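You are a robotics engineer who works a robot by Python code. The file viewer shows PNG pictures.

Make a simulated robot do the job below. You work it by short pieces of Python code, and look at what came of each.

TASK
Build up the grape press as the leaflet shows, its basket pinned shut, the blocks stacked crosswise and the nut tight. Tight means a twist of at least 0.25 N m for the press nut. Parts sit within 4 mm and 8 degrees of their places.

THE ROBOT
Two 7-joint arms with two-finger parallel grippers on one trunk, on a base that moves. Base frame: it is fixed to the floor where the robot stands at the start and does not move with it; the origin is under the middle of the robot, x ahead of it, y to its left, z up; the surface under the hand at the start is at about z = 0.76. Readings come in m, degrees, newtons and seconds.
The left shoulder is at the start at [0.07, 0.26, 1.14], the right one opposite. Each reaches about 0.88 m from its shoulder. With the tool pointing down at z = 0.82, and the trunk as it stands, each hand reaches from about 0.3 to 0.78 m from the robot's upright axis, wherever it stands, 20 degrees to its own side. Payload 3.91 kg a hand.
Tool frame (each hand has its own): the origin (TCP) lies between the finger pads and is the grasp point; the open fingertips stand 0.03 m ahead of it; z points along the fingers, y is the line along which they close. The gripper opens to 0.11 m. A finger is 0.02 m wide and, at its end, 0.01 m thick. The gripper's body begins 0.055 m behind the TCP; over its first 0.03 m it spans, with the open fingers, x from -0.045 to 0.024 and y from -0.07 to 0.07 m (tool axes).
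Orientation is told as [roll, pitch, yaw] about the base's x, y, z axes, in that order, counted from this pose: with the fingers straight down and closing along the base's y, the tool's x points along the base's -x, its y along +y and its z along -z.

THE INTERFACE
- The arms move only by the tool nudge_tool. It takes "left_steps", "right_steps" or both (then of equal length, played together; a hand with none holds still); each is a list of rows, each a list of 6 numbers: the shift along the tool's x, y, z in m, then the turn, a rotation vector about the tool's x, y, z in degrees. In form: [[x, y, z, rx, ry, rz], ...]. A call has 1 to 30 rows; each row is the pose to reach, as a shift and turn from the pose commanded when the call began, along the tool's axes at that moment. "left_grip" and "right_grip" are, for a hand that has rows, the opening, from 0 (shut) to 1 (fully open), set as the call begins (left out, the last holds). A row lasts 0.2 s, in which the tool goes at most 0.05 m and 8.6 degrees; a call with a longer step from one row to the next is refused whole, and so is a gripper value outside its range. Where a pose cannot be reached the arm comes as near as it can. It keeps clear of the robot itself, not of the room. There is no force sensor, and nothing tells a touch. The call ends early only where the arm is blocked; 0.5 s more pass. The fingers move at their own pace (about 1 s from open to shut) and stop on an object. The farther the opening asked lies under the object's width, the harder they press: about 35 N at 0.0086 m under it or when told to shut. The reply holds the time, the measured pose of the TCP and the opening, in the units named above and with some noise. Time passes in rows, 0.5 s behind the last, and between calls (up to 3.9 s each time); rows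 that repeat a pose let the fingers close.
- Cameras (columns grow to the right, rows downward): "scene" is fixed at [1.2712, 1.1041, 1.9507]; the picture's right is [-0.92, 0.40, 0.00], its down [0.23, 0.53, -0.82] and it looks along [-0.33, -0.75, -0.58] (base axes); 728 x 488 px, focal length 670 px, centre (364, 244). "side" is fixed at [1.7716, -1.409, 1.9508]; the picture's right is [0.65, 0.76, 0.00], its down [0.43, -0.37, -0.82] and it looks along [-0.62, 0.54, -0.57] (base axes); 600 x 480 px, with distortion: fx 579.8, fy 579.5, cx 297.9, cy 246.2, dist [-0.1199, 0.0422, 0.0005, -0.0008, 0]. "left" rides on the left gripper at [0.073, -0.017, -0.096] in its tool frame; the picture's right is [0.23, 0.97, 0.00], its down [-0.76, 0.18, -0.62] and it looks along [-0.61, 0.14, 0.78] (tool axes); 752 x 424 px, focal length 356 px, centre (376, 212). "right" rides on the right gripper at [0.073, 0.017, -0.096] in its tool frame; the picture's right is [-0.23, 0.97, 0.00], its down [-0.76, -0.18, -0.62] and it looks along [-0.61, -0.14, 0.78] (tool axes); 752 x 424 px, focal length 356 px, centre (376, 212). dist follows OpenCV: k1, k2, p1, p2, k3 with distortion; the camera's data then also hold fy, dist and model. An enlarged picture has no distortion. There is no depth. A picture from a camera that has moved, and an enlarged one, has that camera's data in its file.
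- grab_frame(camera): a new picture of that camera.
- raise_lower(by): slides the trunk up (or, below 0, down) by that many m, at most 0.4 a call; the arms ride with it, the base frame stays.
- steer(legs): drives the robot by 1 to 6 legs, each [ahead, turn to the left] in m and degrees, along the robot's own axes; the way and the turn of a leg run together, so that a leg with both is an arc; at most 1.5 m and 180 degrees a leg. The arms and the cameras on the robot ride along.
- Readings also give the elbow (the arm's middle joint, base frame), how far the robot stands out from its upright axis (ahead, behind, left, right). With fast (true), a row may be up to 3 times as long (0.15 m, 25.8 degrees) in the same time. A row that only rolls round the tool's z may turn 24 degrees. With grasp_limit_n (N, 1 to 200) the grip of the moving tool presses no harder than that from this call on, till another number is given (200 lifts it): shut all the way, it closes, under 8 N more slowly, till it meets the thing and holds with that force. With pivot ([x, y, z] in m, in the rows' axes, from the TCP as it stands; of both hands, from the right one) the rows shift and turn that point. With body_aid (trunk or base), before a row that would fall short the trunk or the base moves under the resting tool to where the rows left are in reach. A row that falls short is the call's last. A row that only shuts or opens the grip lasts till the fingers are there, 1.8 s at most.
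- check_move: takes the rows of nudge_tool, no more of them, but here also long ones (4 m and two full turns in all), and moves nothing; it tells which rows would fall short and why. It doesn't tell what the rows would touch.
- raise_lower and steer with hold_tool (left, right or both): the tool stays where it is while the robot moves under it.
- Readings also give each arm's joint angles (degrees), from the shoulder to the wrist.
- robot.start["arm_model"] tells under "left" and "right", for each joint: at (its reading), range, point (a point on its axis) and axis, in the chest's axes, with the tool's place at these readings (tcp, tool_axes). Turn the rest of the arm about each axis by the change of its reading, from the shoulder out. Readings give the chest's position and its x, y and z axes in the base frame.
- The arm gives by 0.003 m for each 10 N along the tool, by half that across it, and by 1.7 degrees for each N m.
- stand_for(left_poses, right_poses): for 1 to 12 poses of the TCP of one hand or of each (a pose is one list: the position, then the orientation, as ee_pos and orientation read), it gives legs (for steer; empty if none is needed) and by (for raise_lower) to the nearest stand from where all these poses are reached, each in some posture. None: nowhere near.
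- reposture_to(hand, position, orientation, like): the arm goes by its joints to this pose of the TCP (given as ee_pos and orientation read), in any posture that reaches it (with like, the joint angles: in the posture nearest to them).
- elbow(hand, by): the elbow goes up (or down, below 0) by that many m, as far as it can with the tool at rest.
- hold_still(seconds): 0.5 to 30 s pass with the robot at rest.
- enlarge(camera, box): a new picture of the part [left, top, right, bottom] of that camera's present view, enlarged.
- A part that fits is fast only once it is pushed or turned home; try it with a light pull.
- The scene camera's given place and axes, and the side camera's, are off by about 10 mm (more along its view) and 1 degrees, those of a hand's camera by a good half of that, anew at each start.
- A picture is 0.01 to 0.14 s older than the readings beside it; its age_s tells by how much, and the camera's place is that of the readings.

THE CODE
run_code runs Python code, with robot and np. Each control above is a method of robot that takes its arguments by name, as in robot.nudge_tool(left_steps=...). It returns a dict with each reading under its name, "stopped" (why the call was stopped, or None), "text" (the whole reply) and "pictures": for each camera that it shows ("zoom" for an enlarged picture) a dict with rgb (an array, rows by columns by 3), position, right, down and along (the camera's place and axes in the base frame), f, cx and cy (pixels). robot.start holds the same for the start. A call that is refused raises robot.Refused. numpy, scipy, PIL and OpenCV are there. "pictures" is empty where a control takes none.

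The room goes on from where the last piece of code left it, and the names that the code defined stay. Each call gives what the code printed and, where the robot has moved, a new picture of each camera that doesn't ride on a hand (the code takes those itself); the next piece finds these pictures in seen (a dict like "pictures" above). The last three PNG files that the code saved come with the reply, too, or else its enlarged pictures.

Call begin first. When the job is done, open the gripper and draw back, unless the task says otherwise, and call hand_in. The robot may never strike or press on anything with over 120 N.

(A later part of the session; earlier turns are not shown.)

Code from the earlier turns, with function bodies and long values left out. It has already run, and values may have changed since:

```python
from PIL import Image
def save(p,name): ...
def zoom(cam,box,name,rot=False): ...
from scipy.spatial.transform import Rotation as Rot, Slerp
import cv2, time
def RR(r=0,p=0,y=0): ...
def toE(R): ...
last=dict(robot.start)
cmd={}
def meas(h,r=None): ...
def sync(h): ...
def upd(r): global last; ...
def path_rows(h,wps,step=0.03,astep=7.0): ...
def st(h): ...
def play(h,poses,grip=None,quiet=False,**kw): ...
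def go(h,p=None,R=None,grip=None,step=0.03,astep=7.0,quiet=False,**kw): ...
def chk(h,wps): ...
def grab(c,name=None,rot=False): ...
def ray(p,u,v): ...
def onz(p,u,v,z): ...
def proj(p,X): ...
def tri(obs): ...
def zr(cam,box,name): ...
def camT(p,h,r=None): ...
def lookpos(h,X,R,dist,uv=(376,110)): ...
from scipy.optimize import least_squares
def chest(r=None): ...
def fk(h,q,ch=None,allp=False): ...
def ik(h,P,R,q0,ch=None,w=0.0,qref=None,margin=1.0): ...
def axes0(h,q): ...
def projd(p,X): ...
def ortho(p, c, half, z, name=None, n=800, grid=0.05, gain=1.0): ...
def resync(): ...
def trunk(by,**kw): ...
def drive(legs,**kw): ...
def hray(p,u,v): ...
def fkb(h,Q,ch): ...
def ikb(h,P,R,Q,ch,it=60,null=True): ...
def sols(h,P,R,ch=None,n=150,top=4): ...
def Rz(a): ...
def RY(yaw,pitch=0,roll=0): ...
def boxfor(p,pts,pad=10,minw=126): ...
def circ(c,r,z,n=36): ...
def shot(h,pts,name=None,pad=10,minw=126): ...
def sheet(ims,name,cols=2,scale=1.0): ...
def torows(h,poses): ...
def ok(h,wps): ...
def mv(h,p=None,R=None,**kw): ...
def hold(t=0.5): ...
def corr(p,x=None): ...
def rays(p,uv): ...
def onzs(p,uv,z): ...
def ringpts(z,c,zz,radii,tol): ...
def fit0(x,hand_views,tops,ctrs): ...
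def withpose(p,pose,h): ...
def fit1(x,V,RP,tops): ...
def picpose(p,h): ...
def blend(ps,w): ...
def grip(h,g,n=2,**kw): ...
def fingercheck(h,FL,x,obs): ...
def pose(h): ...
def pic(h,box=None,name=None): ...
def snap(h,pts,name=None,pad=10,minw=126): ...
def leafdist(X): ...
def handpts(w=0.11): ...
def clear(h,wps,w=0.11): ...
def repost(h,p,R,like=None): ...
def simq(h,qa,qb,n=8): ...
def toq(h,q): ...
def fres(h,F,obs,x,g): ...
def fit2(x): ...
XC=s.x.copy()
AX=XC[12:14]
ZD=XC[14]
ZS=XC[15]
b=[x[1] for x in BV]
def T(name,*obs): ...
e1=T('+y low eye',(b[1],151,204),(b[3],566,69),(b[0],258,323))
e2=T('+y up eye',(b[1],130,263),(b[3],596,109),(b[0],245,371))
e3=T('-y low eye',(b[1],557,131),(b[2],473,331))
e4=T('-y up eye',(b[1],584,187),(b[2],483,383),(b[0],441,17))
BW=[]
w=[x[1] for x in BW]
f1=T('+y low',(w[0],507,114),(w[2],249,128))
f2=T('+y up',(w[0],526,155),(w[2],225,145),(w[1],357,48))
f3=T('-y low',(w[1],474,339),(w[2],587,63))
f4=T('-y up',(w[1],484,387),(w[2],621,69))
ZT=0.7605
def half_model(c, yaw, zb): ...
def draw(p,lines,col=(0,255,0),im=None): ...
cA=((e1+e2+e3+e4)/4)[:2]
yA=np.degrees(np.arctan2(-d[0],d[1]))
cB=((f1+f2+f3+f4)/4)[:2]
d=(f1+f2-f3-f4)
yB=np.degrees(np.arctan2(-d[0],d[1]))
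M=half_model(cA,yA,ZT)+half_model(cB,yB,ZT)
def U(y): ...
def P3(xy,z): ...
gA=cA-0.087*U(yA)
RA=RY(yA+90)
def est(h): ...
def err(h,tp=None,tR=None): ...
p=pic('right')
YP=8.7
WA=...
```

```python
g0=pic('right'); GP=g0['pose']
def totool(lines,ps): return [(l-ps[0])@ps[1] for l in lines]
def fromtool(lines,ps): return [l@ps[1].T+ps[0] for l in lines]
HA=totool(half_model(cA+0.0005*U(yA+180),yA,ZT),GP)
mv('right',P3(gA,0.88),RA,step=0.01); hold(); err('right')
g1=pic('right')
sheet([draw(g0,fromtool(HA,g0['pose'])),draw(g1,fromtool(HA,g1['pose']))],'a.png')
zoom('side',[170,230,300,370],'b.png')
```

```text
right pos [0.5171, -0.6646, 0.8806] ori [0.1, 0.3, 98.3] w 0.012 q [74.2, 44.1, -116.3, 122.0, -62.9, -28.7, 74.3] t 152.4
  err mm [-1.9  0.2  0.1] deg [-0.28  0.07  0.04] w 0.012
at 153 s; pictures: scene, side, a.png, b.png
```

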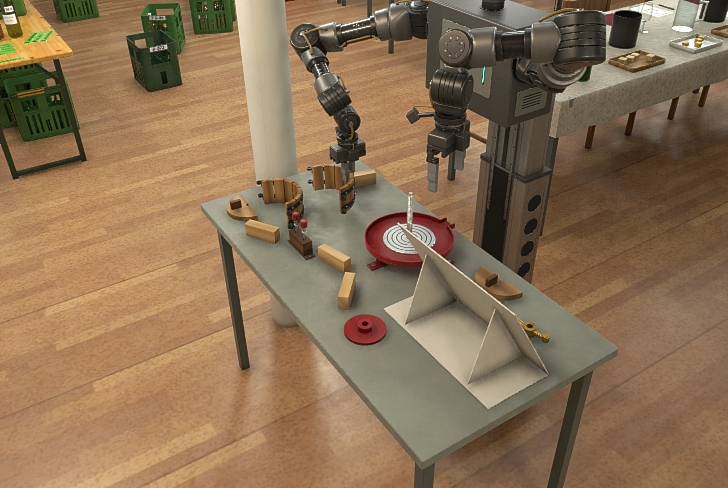

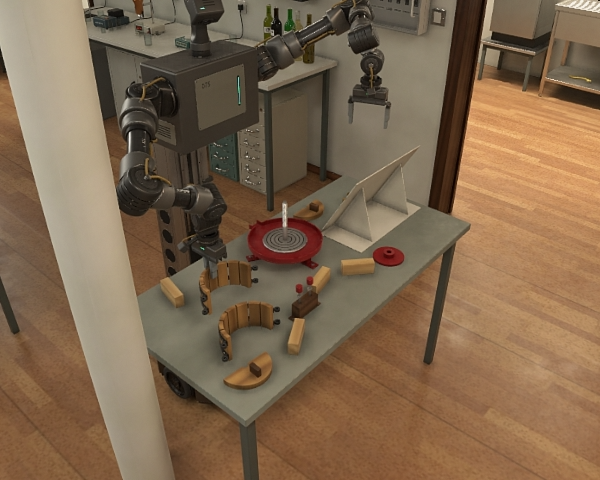

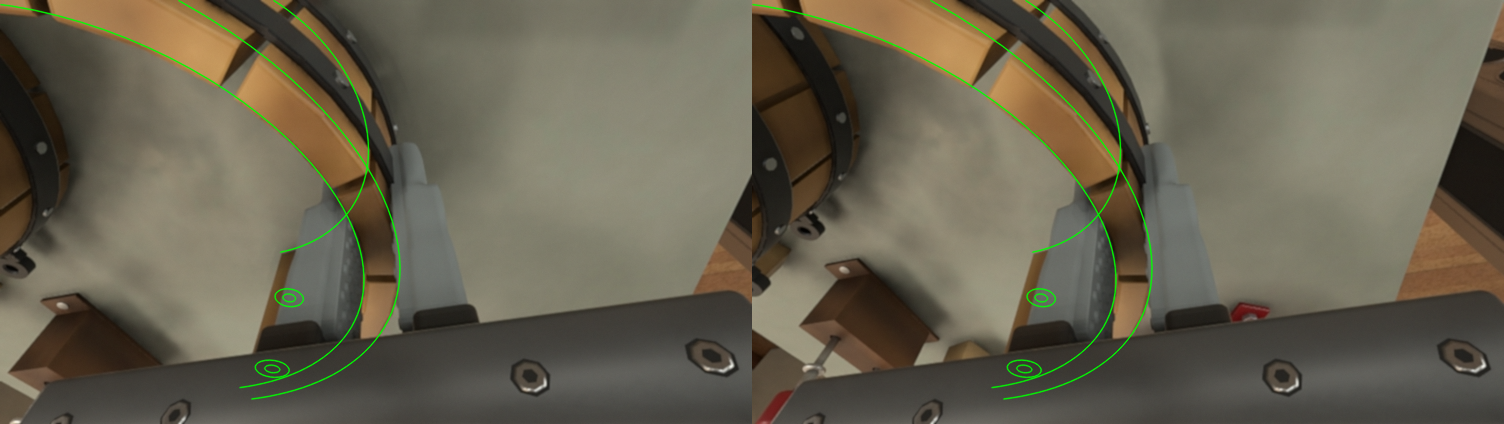

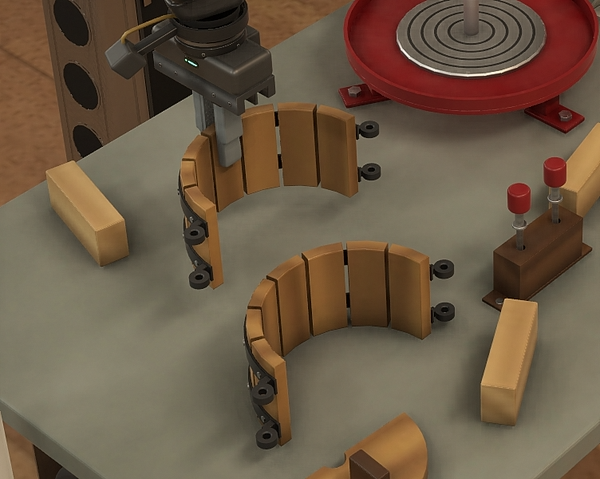

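```python
def objrel(ps,c,yaw,z): # object frame in the tool frame
    return ps[1].T@(P3(c,z)-ps[0]), ps[1].T@Rz(yaw)
def toolfor(rel,c,yaw,z,Ro=None):
    R=(Rz(yaw) if Ro is None else Ro)@rel[1].T; return P3(c,z)-R@rel[0],R
def objnow(h,rel):
    p,R=est(h); Ro=R@rel[1]; return p+R@rel[0],Rot.from_matrix(Ro).as_euler('xyz',degrees=True)
relA=objrel(GP,cA+0.0005*U(yA+180),yA,ZT)
def seq(h,wps,**kw):
    if not ok(h,wps): raise RuntimeError('unreachable')
    q=kw.pop('quiet',False); g=kw.pop('grip',None)
    if not play(h,path_rows(h,wps,kw.pop('step',0.025),kw.pop('astep',6)),g,q,**kw): raise RuntimeError('move failed')
seq('right',WA[:4]+[toolfor(relA,AX-0.008*U(YP),YP,0.99)],step=0.02)
hold(); print(objnow('right',relA))
mv('right',*toolfor(relA,AX-0.008*U(YP),YP,0.90),step=0.015); hold(); print(objnow('right',relA))
DISC=[np.r_[circ(AX,0.077,ZD,60),circ(AX,0.077,ZD,60)[:1]],np.array([P3(AX,ZD),P3(AX,ZS)])]
g=pic('right'); Image.fromarray(draw(g,fromtool(HA,g['pose'])+DISC)).save('a.png')
zoom('side',[220,150,350,280],'b.png');zoom('scene',[330,130,500,280],'c.png')
```

```text
right pos [0.3778, -0.3387, 1.0718] ori [-0.1, 0.4, 98.8] w 0.0 q [105.0, -19.5, -101.2, 124.2, -69.0, 2.9, 143.1] t 159.5
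(array([ 0.46297027, -0.32616377,  0.98962858]), array([-0.07232168, -0.10324019,  8.82961958]))
right pos [0.3751, -0.3367, 0.9831] ori [-0.1, 0.4, 98.8] w 0.0 q [93.3, -22.4, -113.4, 117.6, -66.8, -8.2, 137.9] t 161.8
(array([ 0.46097495, -0.32487727,  0.90112462]), array([-0.11542042, -0.09372897,  8.86521768]))
at 162 s; pictures: scene, side, a.png, b.png, c.png
```

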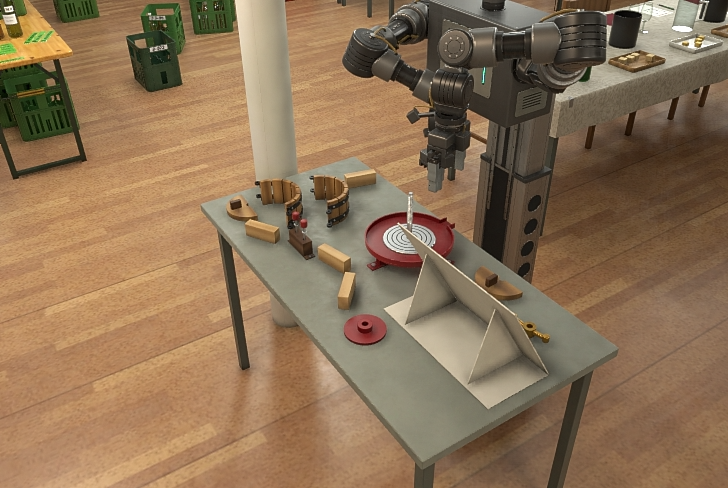

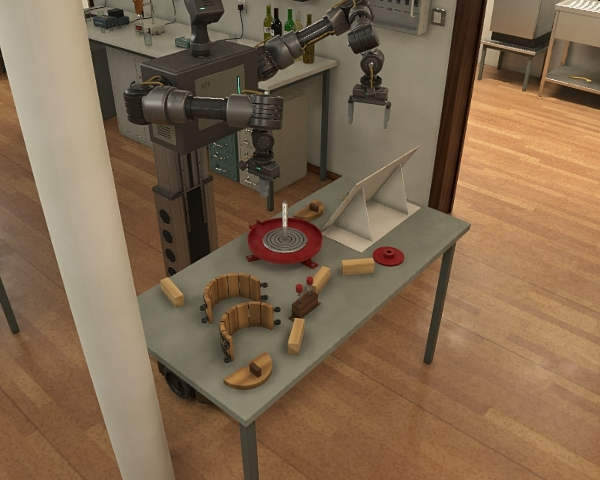

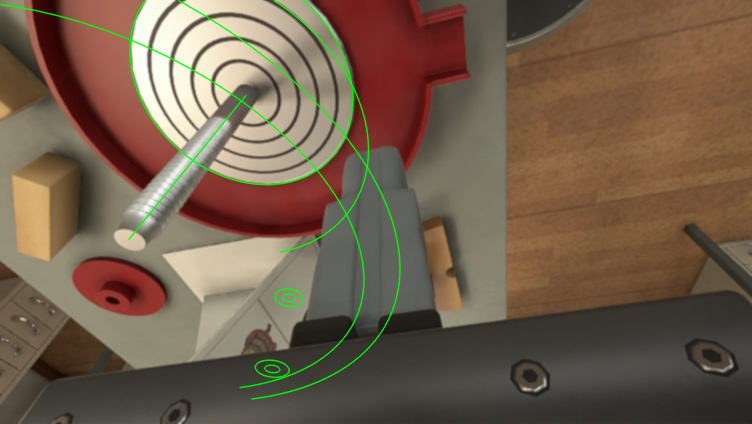

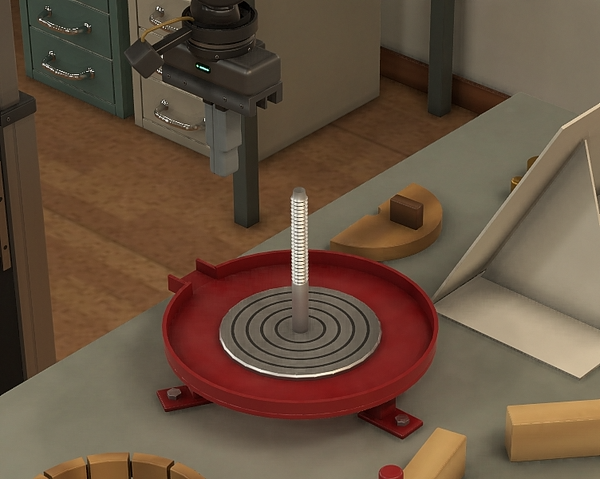

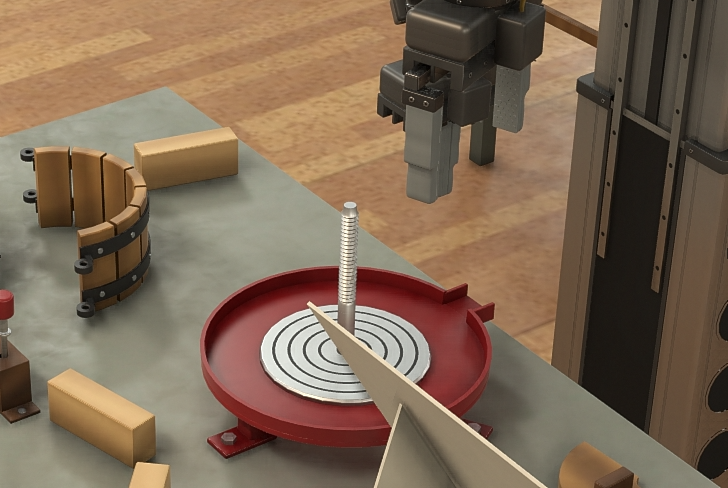

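```python
seq('right',[(P3((0.39,-0.34),1.07),RA),(P3((0.52,-0.45),1.06),RA)],grip=1)
BA=np.array([0.58,-0.665,0.81]); BV2=[]
for yaw,pit,dist,uv in [(110,0,0.34,(376,130)),(190,0,0.33,(376,130))]:
    R=RY(yaw,pit); p=lookpos('right',BA,R,dist,uv); p[2]=max(p[2],0.96)
    mv('right',p,R); hold(1.0)
    BV2.append((pic('right'),snap('right',np.r_[circ(BA,0.12,0.76),circ(BA,0.12,0.85)],pad=0)))
sheet([draw(x[1],M) for x in BV2],'a.png')
sheet([ortho(x[1],(0.59,-0.665),0.14,0.8505,n=700,grid=0.02) for x in BV2],'b.png')
```

```text
right pos [0.519, -0.4511, 1.0583] ori [-0.1, 0.0, 98.4] w 0.1099 q [103.5, 8.3, -110.3, 125.6, -67.5, 0.5, 115.7] t 165.1
right pos [0.5896, -0.7366, 1.0208] ori [0.0, -0.2, 109.9] w 0.1099 q [105.1, 56.1, -124.1, 124.5, -67.4, -4.7, 54.0] t 167.6
right pos [0.6474, -0.6685, 1.0112] ori [0.3, -0.2, -170.1] w 0.1099 q [103.1, 41.6, -124.0, 112.1, -63.3, 0.0, -23.3] t 171.5
at 172 s; pictures: scene, side, a.png, b.png
```

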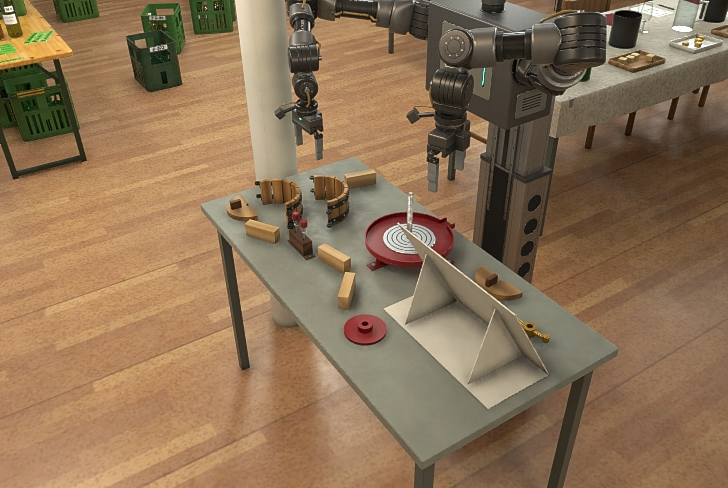

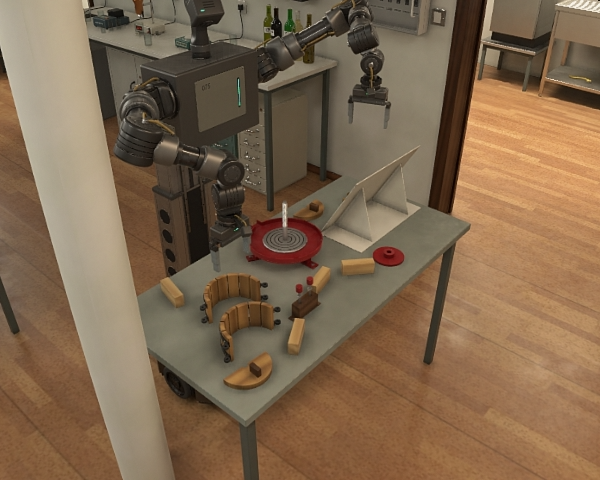

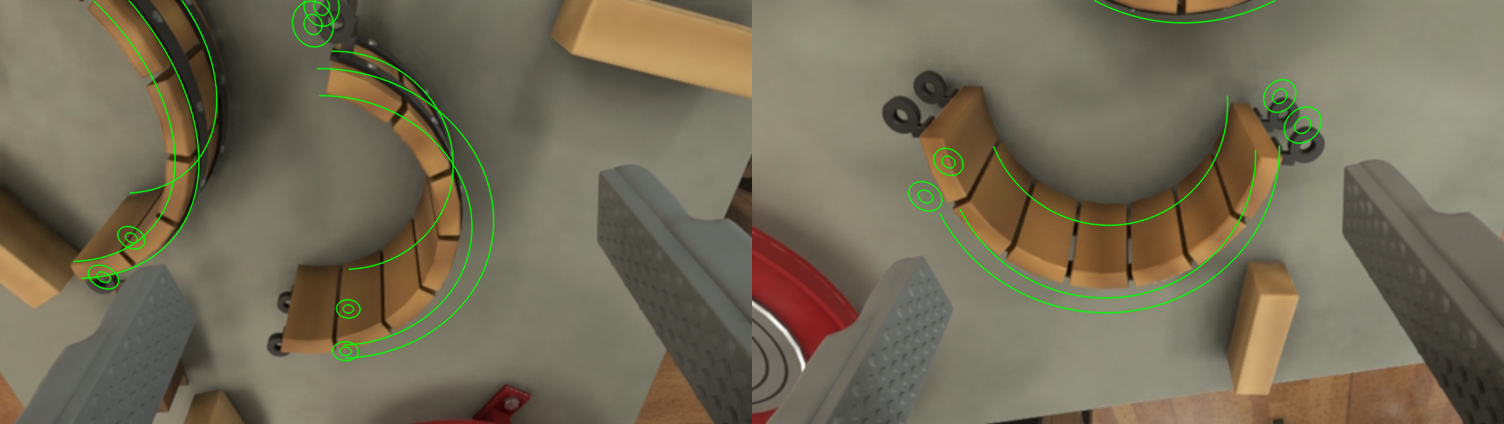

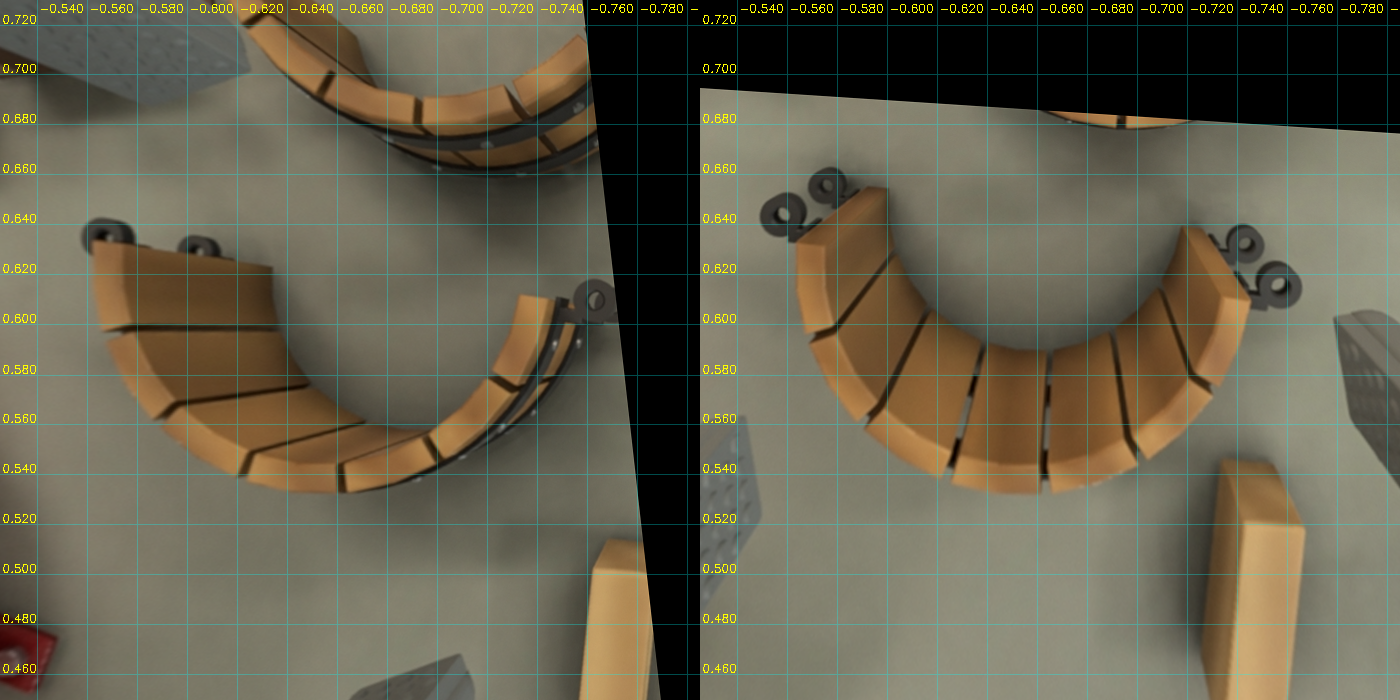

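```python
z=BV2[1][1]
pa=(onz(z,178,86,ZT+0.0165)+onz(z,149,114,ZT+0.0665))/2; pb=(onz(z,531,111,ZT+0.025)+onz(z,554,144,ZT+0.075))/2
cA=((pa+pb)/2)[:2]; d=pa-pb; yA=np.degrees(np.arctan2(-d[0],d[1])); print(cA,yA,np.linalg.norm(d[:2])/2)
MA=half_model(cA,yA,ZT)
gA=cA-0.0868*U(yA); RA=RY(yA+90)
mv('right',P3(gA,0.95),RA,grip=0.42)
mv('right',P3(gA,0.89),RA,step=0.015); hold(); err('right')
p=pic('right'); sheet([draw(BV2[0][1],MA),draw(z,MA),draw(p,MA)],'a.png')
```

```text
[ 0.6245515  -0.65453883] -7.140455596881702 0.1076585473850327
right pos [0.5374, -0.6439, 0.952] ori [0.0, 0.2, 82.7] w 0.0459 q [90.2, 39.9, -121.2, 129.1, -65.0, -19.0, 101.3] t 176.1
right pos [0.5388, -0.6457, 0.8902] ori [0.0, 0.2, 82.9] w 0.0459 q [81.5, 38.7, -122.8, 120.5, -59.2, -24.3, 93.2] t 177.2
  err mm [ 0.1 -1.   0.4] deg [-0.19 -0.04 -0.  ] w 0.0459
at 178 s; pictures: scene, side, a.png
```

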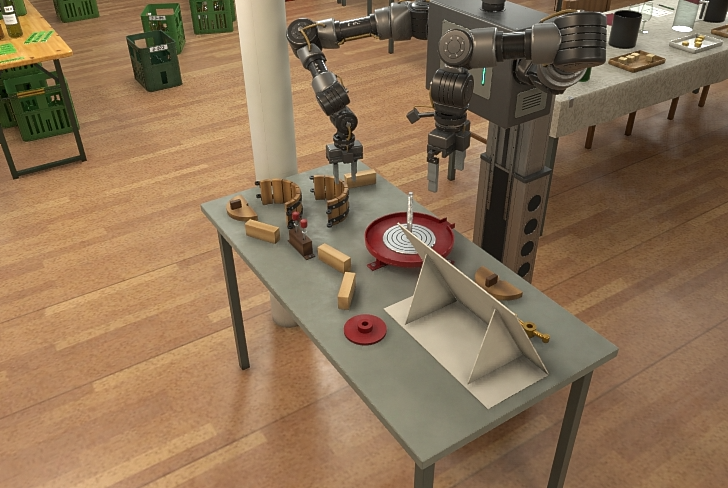

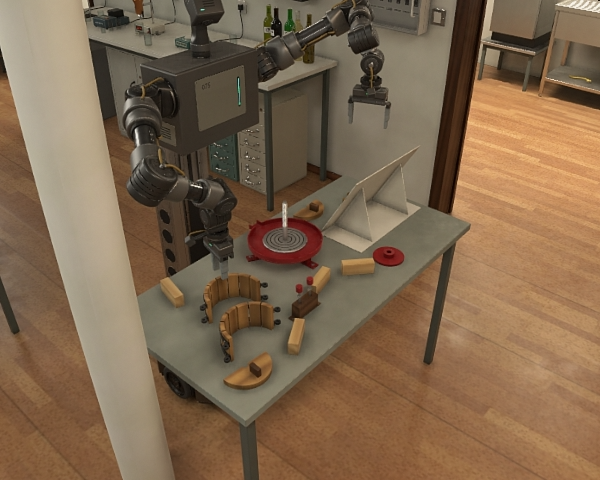

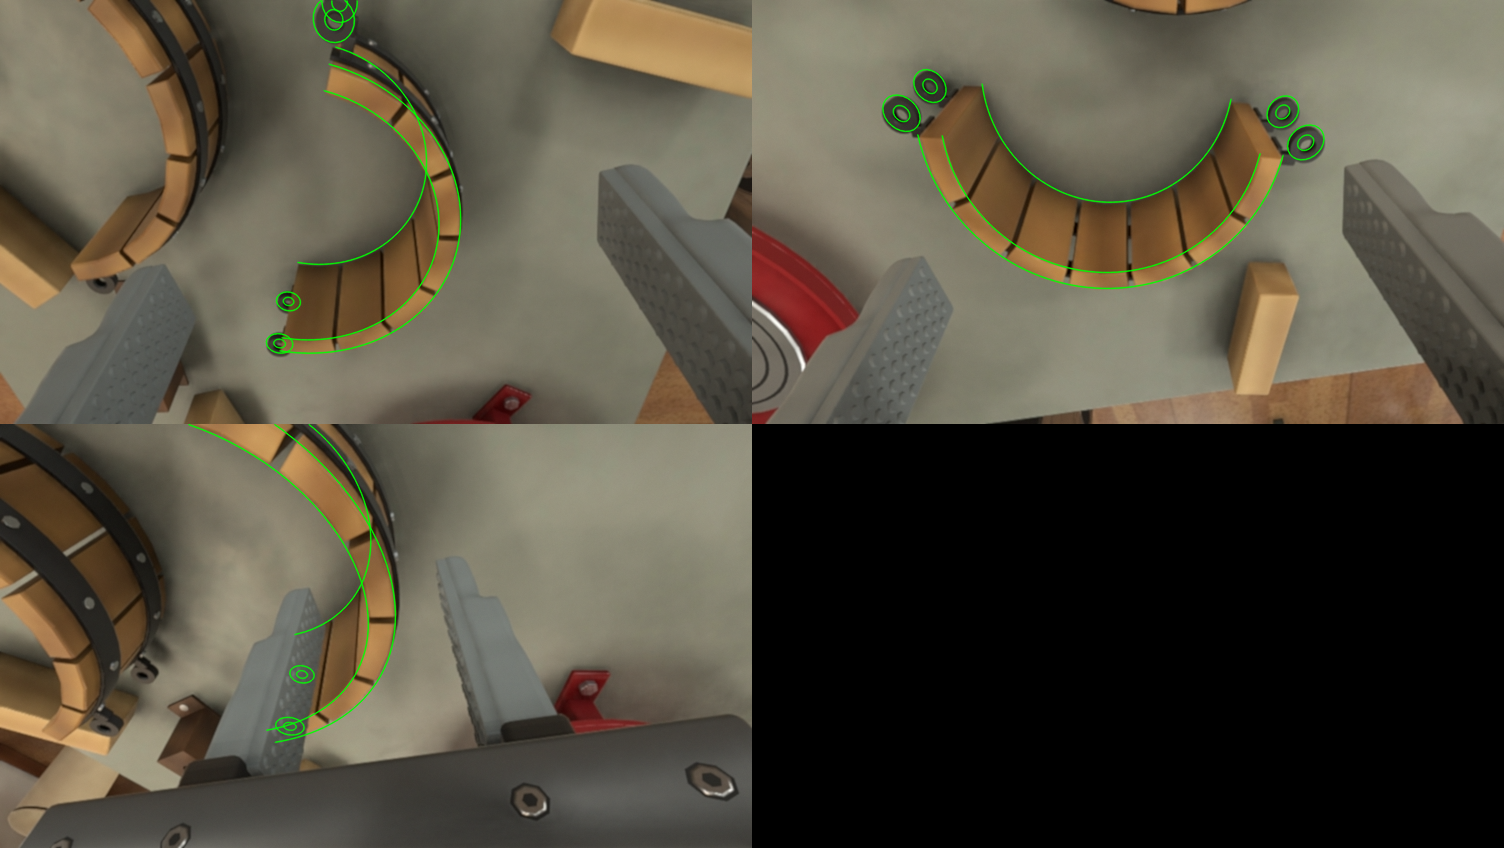

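```python
ZG=0.828
mv('right',P3(gA,ZG),RA,step=0.01); hold(); err('right')
print(grip('right',0.0,6)); hold(); err('right')
g0=pic('right'); GP=g0['pose']
HA=totool(half_model(cA,yA,ZT),GP); relA=objrel(GP,cA,yA,ZT)
def track(ref,cur,boxes):
    out=[]
    a=cv2.cvtColor(ref['rgb'],cv2.COLOR_RGB2GRAY); b=cv2.cvtColor(cur['rgb'],cv2.COLOR_RGB2GRAY)
    for l,t,r,bb in boxes:
        m=cv2.matchTemplate(b,a[t:bb,l:r],cv2.TM_CCOEFF_NORMED); _,mx,_,loc=cv2.minMaxLoc(m); out.append((loc[0]-l,loc[1]-t,round(mx,2)))
    return out
mv('right',P3(gA,ZG+0.012),RA,step=0.004); hold()
g1=pic('right')
hold(6); g2=pic('right'); print(last['right_gripper_width'])
for i in range(2):
    seq('right',[(P3(gA,ZG+0.035),RA),(P3(gA-[0.02,0],ZG+0.02),RA),(P3(gA,ZG+0.012),RA)],step=0.02)
g3=pic('right')
sheet([draw(g,fromtool(HA,g['pose'])) for g in (g0,g1,g2,g3)],'a.png')
```

```text
right pos [0.5366, -0.6429, 0.8274] ori [-0.1, 0.2, 82.9] w 0.0459 q [73.4, 36.9, -123.9, 111.0, -52.1, -27.2, 85.1] t 179.5
  err mm [-1.8  1.1 -0.6] deg [-0.16 -0.08  0.01] w 0.0459
0.0118
  err mm [-1.6  0.9 -0.6] deg [-0.14  0.01  0.01] w 0.0118
right pos [0.538, -0.6441, 0.8398] ori [0.2, 0.2, 82.8] w 0.0118 q [74.9, 37.5, -123.4, 112.9, -53.8, -26.5, 86.5] t 183.4
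0.0118
right pos [0.538, -0.6445, 0.8404] ori [-0.1, -0.1, 82.8] w 0.0118 q [75.4, 37.9, -123.4, 113.5, -53.7, -26.7, 86.6] t 191.6
right pos [0.5385, -0.6445, 0.8412] ori [-0.1, -0.1, 82.8] w 0.0118 q [75.3, 37.9, -123.4, 113.6, -53.8, -26.8, 86.6] t 193.1
at 193 s; pictures: scene, side, a.png
```

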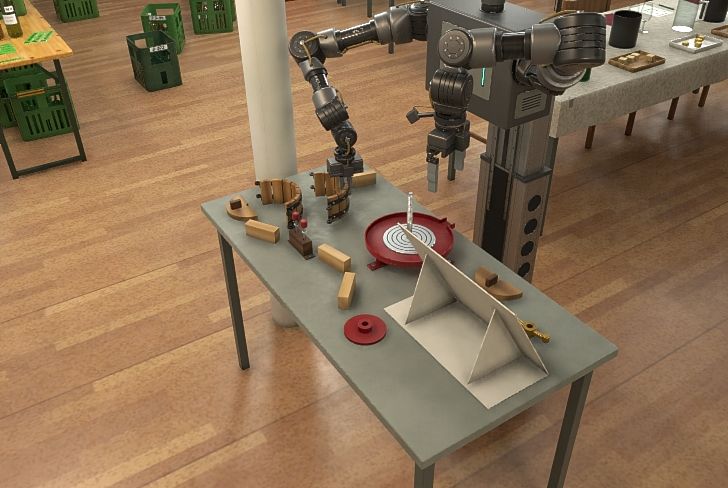

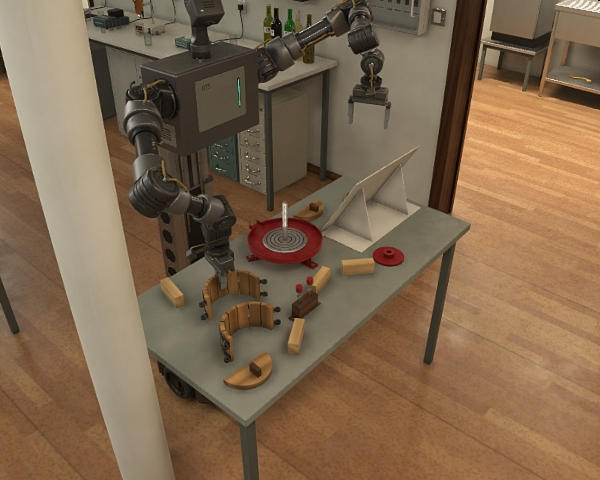

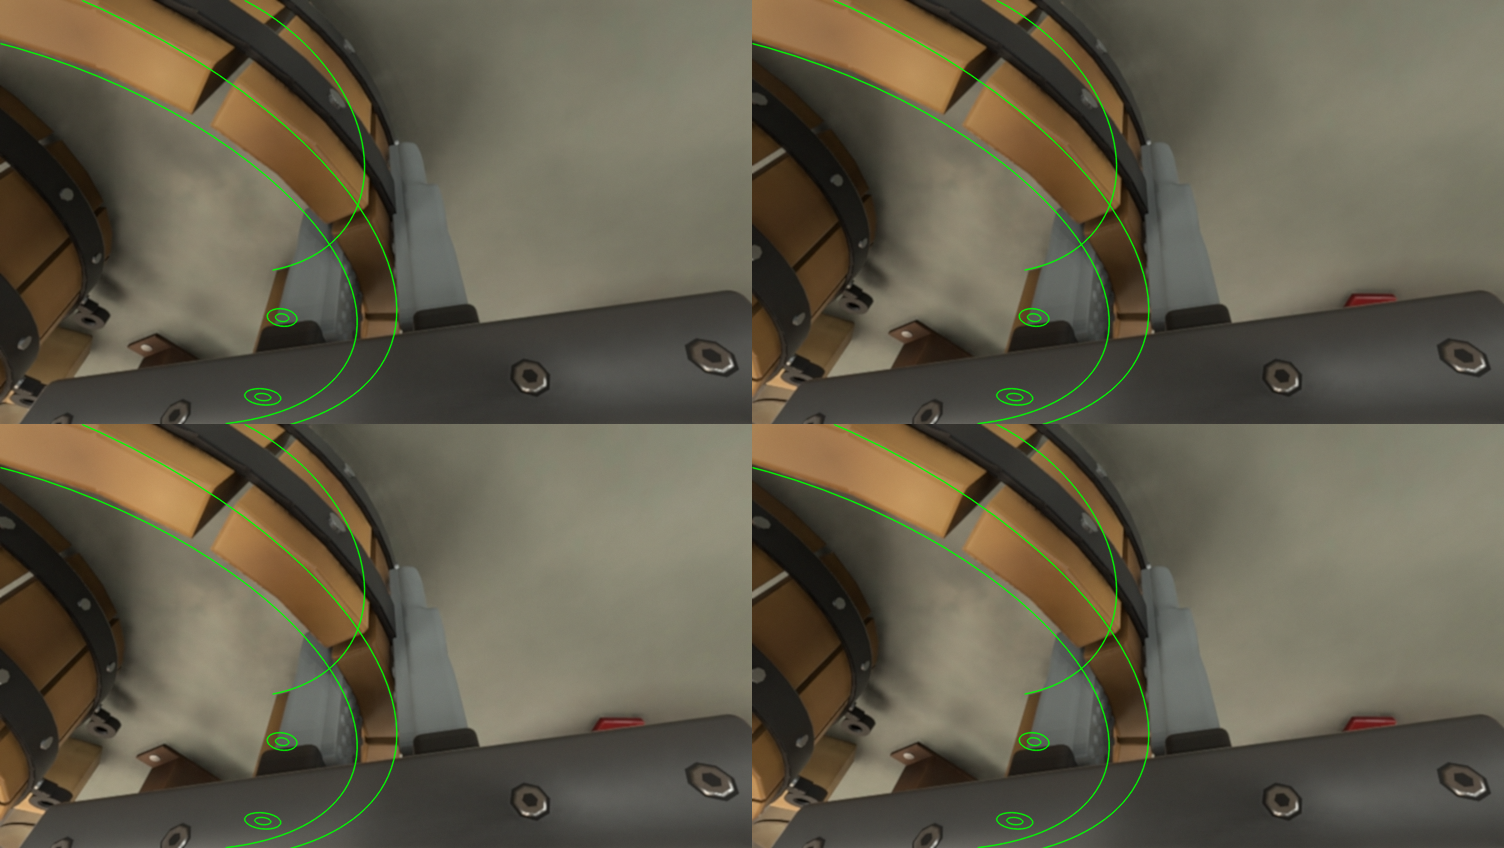

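```python
GPp,GPR=GP
cAh=GPp[:2]+0.0866*U(yA)+((cA-GPp[:2])@U(yA+90))*U(yA+90); print(cAh,cA)
relA=objrel(GP,cAh,yA,ZT); HA=totool(half_model(cAh,yA,ZT),GP)
def carry(h,wps,wmin,step=0.015,astep=5,**kw):
    if not ok(h,wps): raise RuntimeError('unreachable')
    for wp in wps:
        if not go(h,*wp,step=step,astep=astep,quiet=True,**kw): raise RuntimeError('move failed')
        if last[h+'_gripper_width']<wmin: st(h); raise RuntimeError('lost it')
    st(h)
ZC=0.862
W=[toolfor(relA,cAh,yA,0.81),toolfor(relA,cAh,yA,ZC),toolfor(relA,(0.57,-0.58),40,ZC),toolfor(relA,AX-0.15*U(YP+90),YP+80,ZC),toolfor(relA,AX-0.005*U(YP+80),YP+80,ZC)]
print(clear('right',W,0.012))
carry('right',W,0.008)
g=pic('right'); Image.fromarray(draw(g,fromtool(HA,g['pose'])+DISC)).save('a.png')
```

```text
[ 0.62266139 -0.65430204] [ 0.6245515  -0.65453883]
[0.192 0.284 0.017]
right pos [0.47, -0.4147, 0.9293] ori [0.2, 0.3, 178.5] w 0.0118 q [85.1, -1.2, -114.6, 117.6, -70.4, -15.6, 37.7] t 202.6
at 203 s; pictures: scene, side, a.png
```

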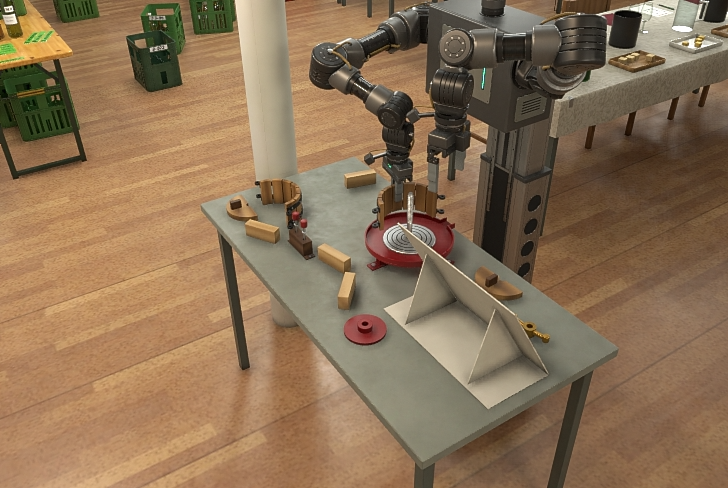

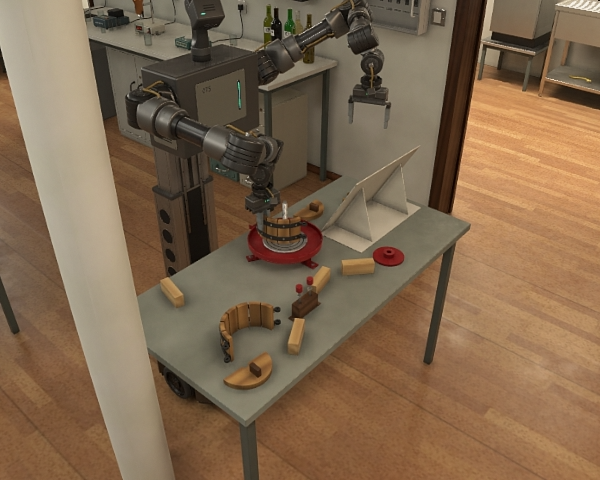

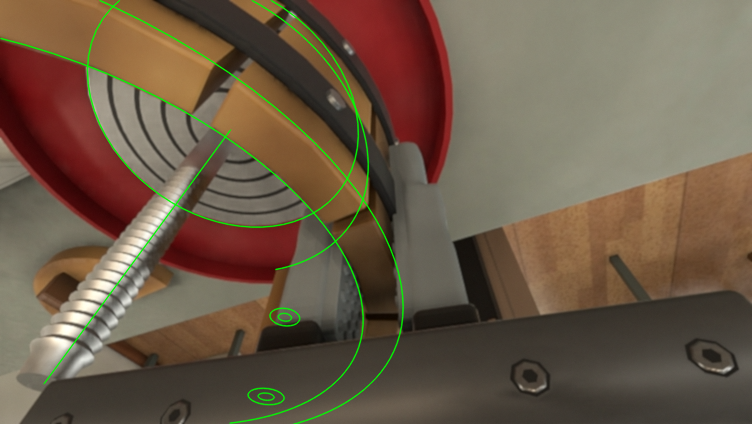

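```python
W=[toolfor(relA,AX-0.005*U(y),y,ZC) for y in (YP+60,YP+40,YP+20,YP)]+[toolfor(relA,AX-0.006*U(YP),YP,0.822)]
print(clear('right',W,0.012))
carry('right',W,0.008,step=0.01); hold(); print(objnow('right',relA))
g=pic('right'); Image.fromarray(draw(g,fromtool(HA,g['pose'])+DISC)).save('a.png')
zoom('side',[235,180,335,280],'b.png');zoom('scene',[350,170,470,280],'c.png')
```

```text
[0.155 0.55  0.012]
right pos [0.3794, -0.3376, 0.8884] ori [-0.1, 0.3, 98.9] w 0.0118 q [79.1, -20.2, -117.9, 108.6, -70.4, -17.2, 128.5] t 209.8
(array([ 0.46440139, -0.32465543,  0.82199607]), array([-0.12082802, -0.08283246,  8.90517224]))
at 210 s; pictures: scene, side, a.png, b.png, c.png
```

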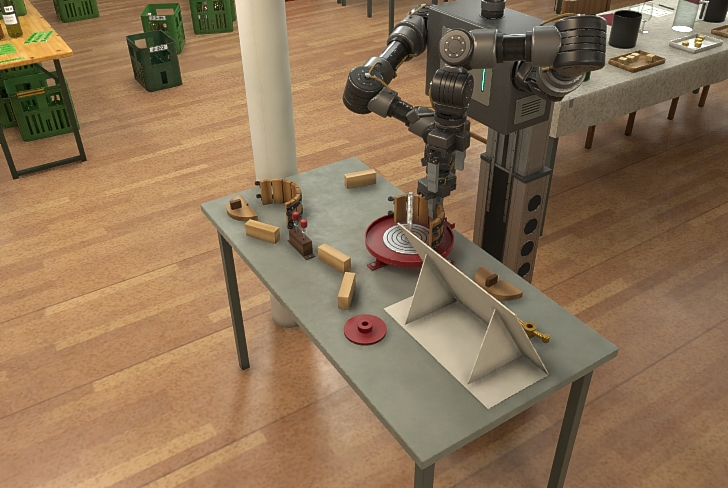

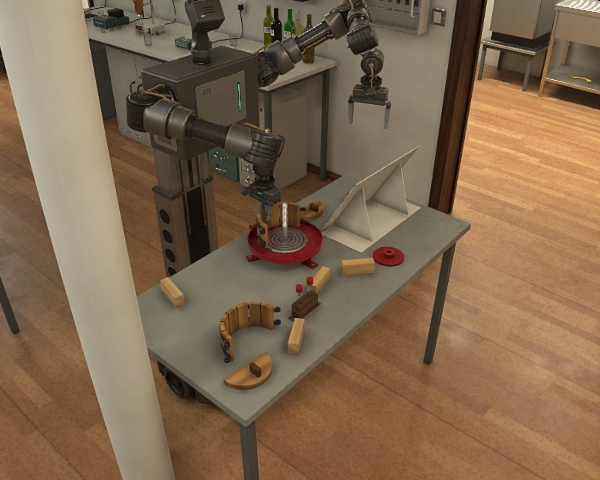

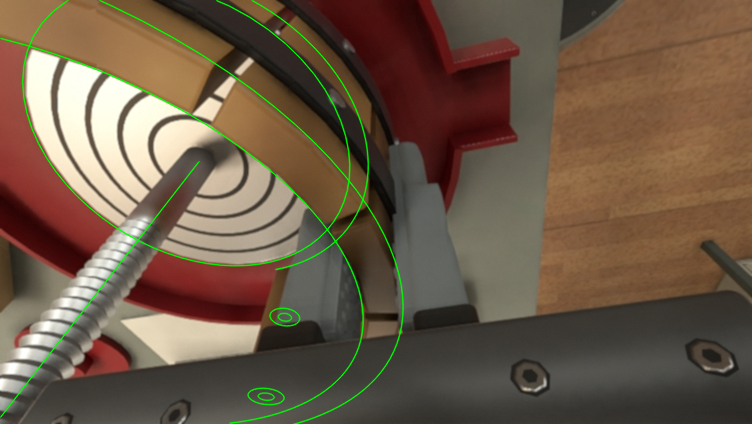

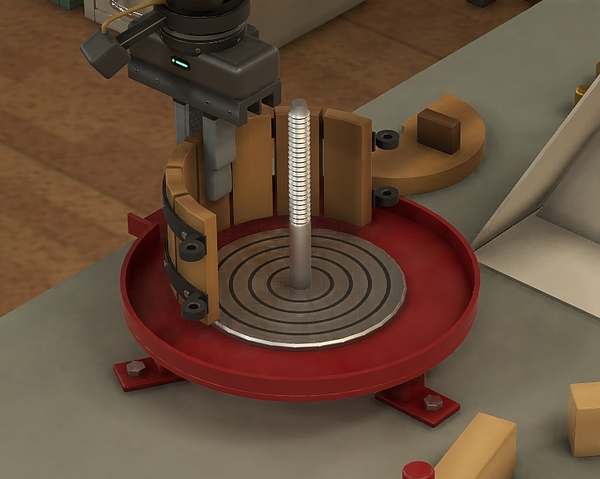

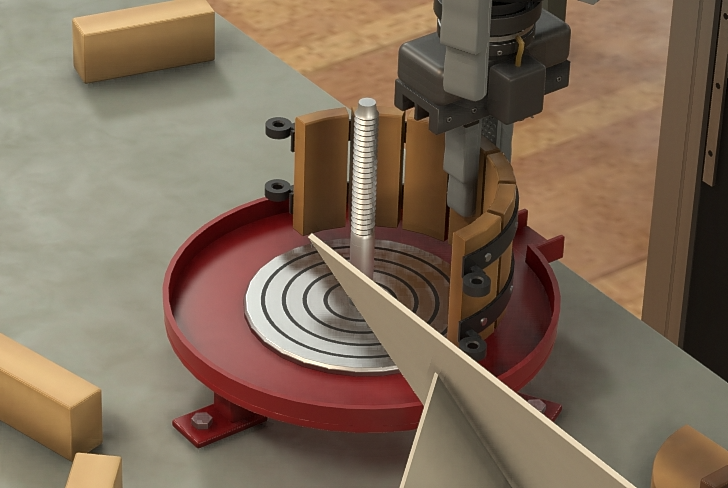

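```python
def probe(h,d,step,n,thr=0.0016,verbose=True):
    d=np.array(d,float); out=[]
    for i in range(n):
        p,R=cmd[h]; play(h,[(p+d*step,R)]*2,quiet=True)
        e,Re=est(h); lag=(cmd[h][0]-e)@d
        ea=np.degrees(Rot.from_matrix(Re@R.T).as_rotvec())
        if verbose: print('  cmd',cmd[h][0].round(4),'err',((e-cmd[h][0])*1000).round(1),ea.round(2),last[h+'_gripper_width'])
        if lag>thr: return True,e
    return False,e
hit,e=probe('right',[0,0,-1],0.0015,10); print(hit,objnow('right',relA))
```

```text
cmd [ 0.3794 -0.3375  0.8874] err [-0.4  0.2 -0.2] [-0.03 -0.12  0.1 ] 0.0118
  cmd [ 0.3794 -0.3375  0.8859] err [-0.6  1.6  0.8] [-0.03 -0.04  0.09] 0.0118
  cmd [ 0.3794 -0.3375  0.8844] err [-1.6 -0.3  0.6] [-0.01 -0.01  0.12] 0.0118
  cmd [ 0.3794 -0.3375  0.8829] err [-0.9  0.4 -0.2] [ 0.01 -0.03  0.13] 0.0118
  cmd [ 0.3794 -0.3375  0.8814] err [-1.2  0.5  0.1] [ 0.01 -0.04  0.11] 0.0118
  cmd [ 0.3794 -0.3375  0.8799] err [-0.7  1.2 -0.1] [ 0.02 -0.03  0.09] 0.0118
  cmd [ 0.3794 -0.3375  0.8784] err [-0.7  1.8  0.8] [-0.06 -0.11  0.17] 0.0118
  cmd [ 0.3794 -0.3375  0.8769] err [-0.7  0.4  1.1] [ 0.04 -0.08  0.16] 0.0118
  cmd [ 0.3794 -0.3375  0.8754] err [-0.7  0.4  2.6] [ 0.04 -0.08  0.16] 0.0118
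True (array([ 0.46441148, -0.32442774,  0.81124062]), array([ 0.02616064, -0.08045162,  8.86118686]))
at 215 s; pictures: scene, side
```

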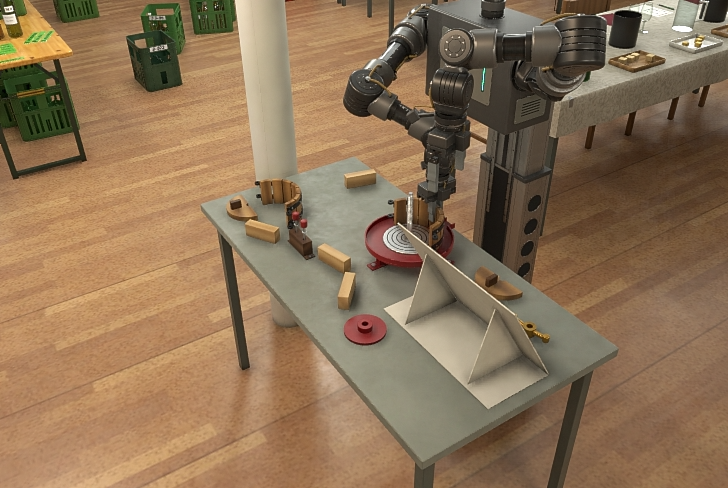

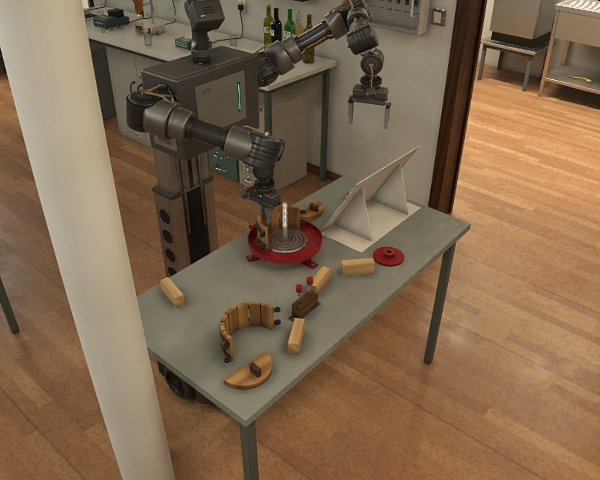

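```python
ZF=0.8115
def place(h,rel,c,yaw,z,tol=0.0007,n=3,Ro=None,step=0.004):
    tp,tR=toolfor(rel,c,yaw,z,Ro); go(h,tp,tR,step=step,quiet=True); 
    for i in range(n):
        hold(); p,R=est(h); e=(p+R@rel[0])-P3(c,z)
        if np.linalg.norm(e[:2])<tol: break
        go(h,cmd[h][0]-0.6*np.r_[e[:2],0],tR,quiet=True)
    o=objnow(h,rel); print('obj',o[0].round(4),o[1].round(2),'err',((o[0]-P3(c,z))*1000).round(1))
go('right',cmd['right'][0]+[0,0,0.004],quiet=True)
place('right',relA,AX,YP,ZF+0.0012,step=0.002)
go('right',cmd['right'][0]-[0,0,0.0018],quiet=True); hold(); print(objnow('right',relA))
print(grip('right',0.22,4))
mv('right',cmd['right'][0]+[0,0,0.07],step=0.01)
mv('right',cmd['right'][0]+[0,0,0.08],step=0.02,grip=1)
R=RY(170,0); p=lookpos('right',P3(AX,0.86),R,0.33,(376,130)); print(clear('right',[(p,R)])); mv('right',p,R); hold()
z=snap('right',np.r_[circ(AX,0.12,0.82),circ(AX,0.12,0.9)],pad=0)
MA=half_model(AX,YP,ZF)
Image.fromarray(draw(z,MA+DISC)).save('a.png'); save(z,'b.png')
```

```text
obj [ 0.4707 -0.325   0.8125] [-0.12 -0.15  8.89] err [-0.3 -0.8 -0.2]
(array([ 0.46948639, -0.32338316,  0.81100255]), array([-0.06405227, -0.02748975,  8.92402637]))
0.0239
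right pos [0.3855, -0.3378, 0.9464] ori [-0.1, 0.2, 98.8] w 0.0239 q [86.3, -19.3, -111.1, 114.9, -73.5, -11.4, 133.4] t 223.8
right pos [0.3833, -0.3354, 1.0283] ori [-0.2, 0.2, 98.9] w 0.1096 q [99.0, -19.1, -102.1, 121.9, -73.0, -0.5, 140.1] t 225.4
[0.138 0.592 0.035]
right pos [0.533, -0.35, 1.0612] ori [0.2, -0.2, 170.3] w 0.1096 q [106.6, -4.6, -108.6, 107.7, -66.1, 10.2, 40.3] t 228.0
at 228 s; pictures: scene, side, a.png, b.png
```

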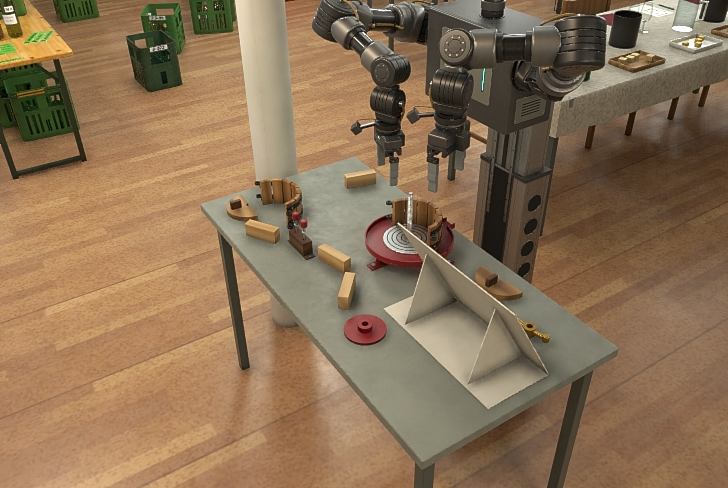

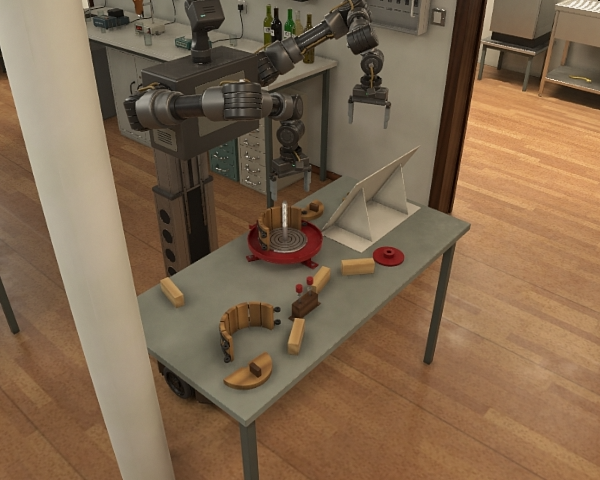

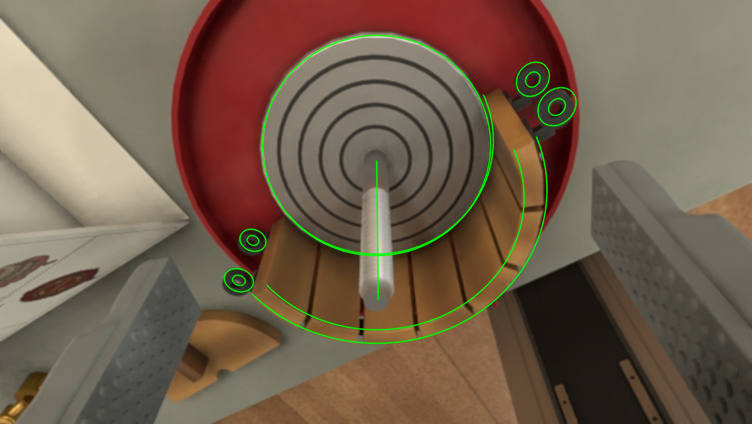

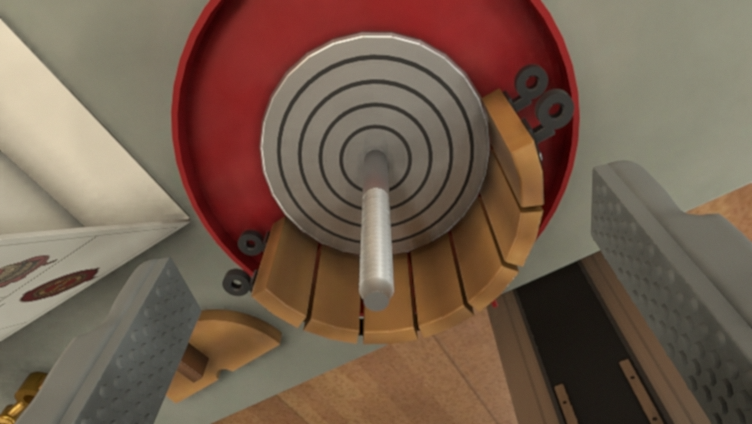

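```python
def register(p,it=2):
    # refine a picture's pose on the disc's rings
    q=dict(p)
    for k in range(it):
        rp=ringpts(q,AX,ZD,XC[16]+XC[17]*np.arange(4),0.004)
        def f(x):
            qq=corr(q,x); X=onzs(qq,rp[:,:2],ZD)
            return np.r_[(np.hypot(*(X[:,:2]-AX).T)-(XC[16]+XC[17]*rp[:,2]))*1000*np.sqrt(40/len(rp)),x[:3]/0.0008,x[3:]/0.12]
        s=least_squares(f,np.zeros(6),x_scale=[.001]*3+[.1]*3,loss='soft_l1'); q=corr(q,s.x)
    return q
zA=register(z)
pa=(onz(zA,251,243,ZF+0.0165)+onz(zA,236,282,ZF+0.0665))/2; pb=(onz(zA,531,82,ZF+0.025)+onz(zA,555,109,ZF+0.075))/2
print(pa,pb,((pa+pb)/2)[:2]-AX,np.degrees(np.arctan2(-(pa-pb)[0],(pa-pb)[1])))
BB=np.array([0.75,-0.69,0.81]); BW2=[]
for yaw,pit,dist,uv in [(190,10,0.32,(376,110)),(270,0,0.34,(376,130))]:
    R=RY(yaw,pit); p=lookpos('right',BB,R,dist,uv)
    print(clear('right',[(p,R)])); mv('right',p,R); hold(1.0)
    BW2.append((pic('right'),snap('right',np.r_[circ(BB,0.11,0.76),circ(BB,0.11,0.85)],pad=0)))
MB=half_model(cB,yB,ZT)
sheet([x[1] for x in BW2]+[draw(x[1],MB) for x in BW2],'a.png')
```

```text
[ 0.45405905 -0.21651226  0.853     ] [ 0.48659144 -0.429799    0.8615    ] [-0.00069542  0.00100973] 8.672418349627067
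[0.149 0.229 0.089]
right pos [0.7617, -0.6986, 1.0128] ori [-0.2, 10.1, -170.2] w 0.1096 q [104.1, 42.0, -124.3, 93.6, -58.0, 1.3, -39.7] t 231.8
[0.385 0.235 0.344]
right pos [0.7642, -0.6196, 1.0197] ori [0.1, 0.2, -90.1] w 0.1096 q [104.0, 26.5, -126.9, 82.6, -60.9, 16.2, -114.8] t 235.7
at 237 s; pictures: scene, side, a.png
```

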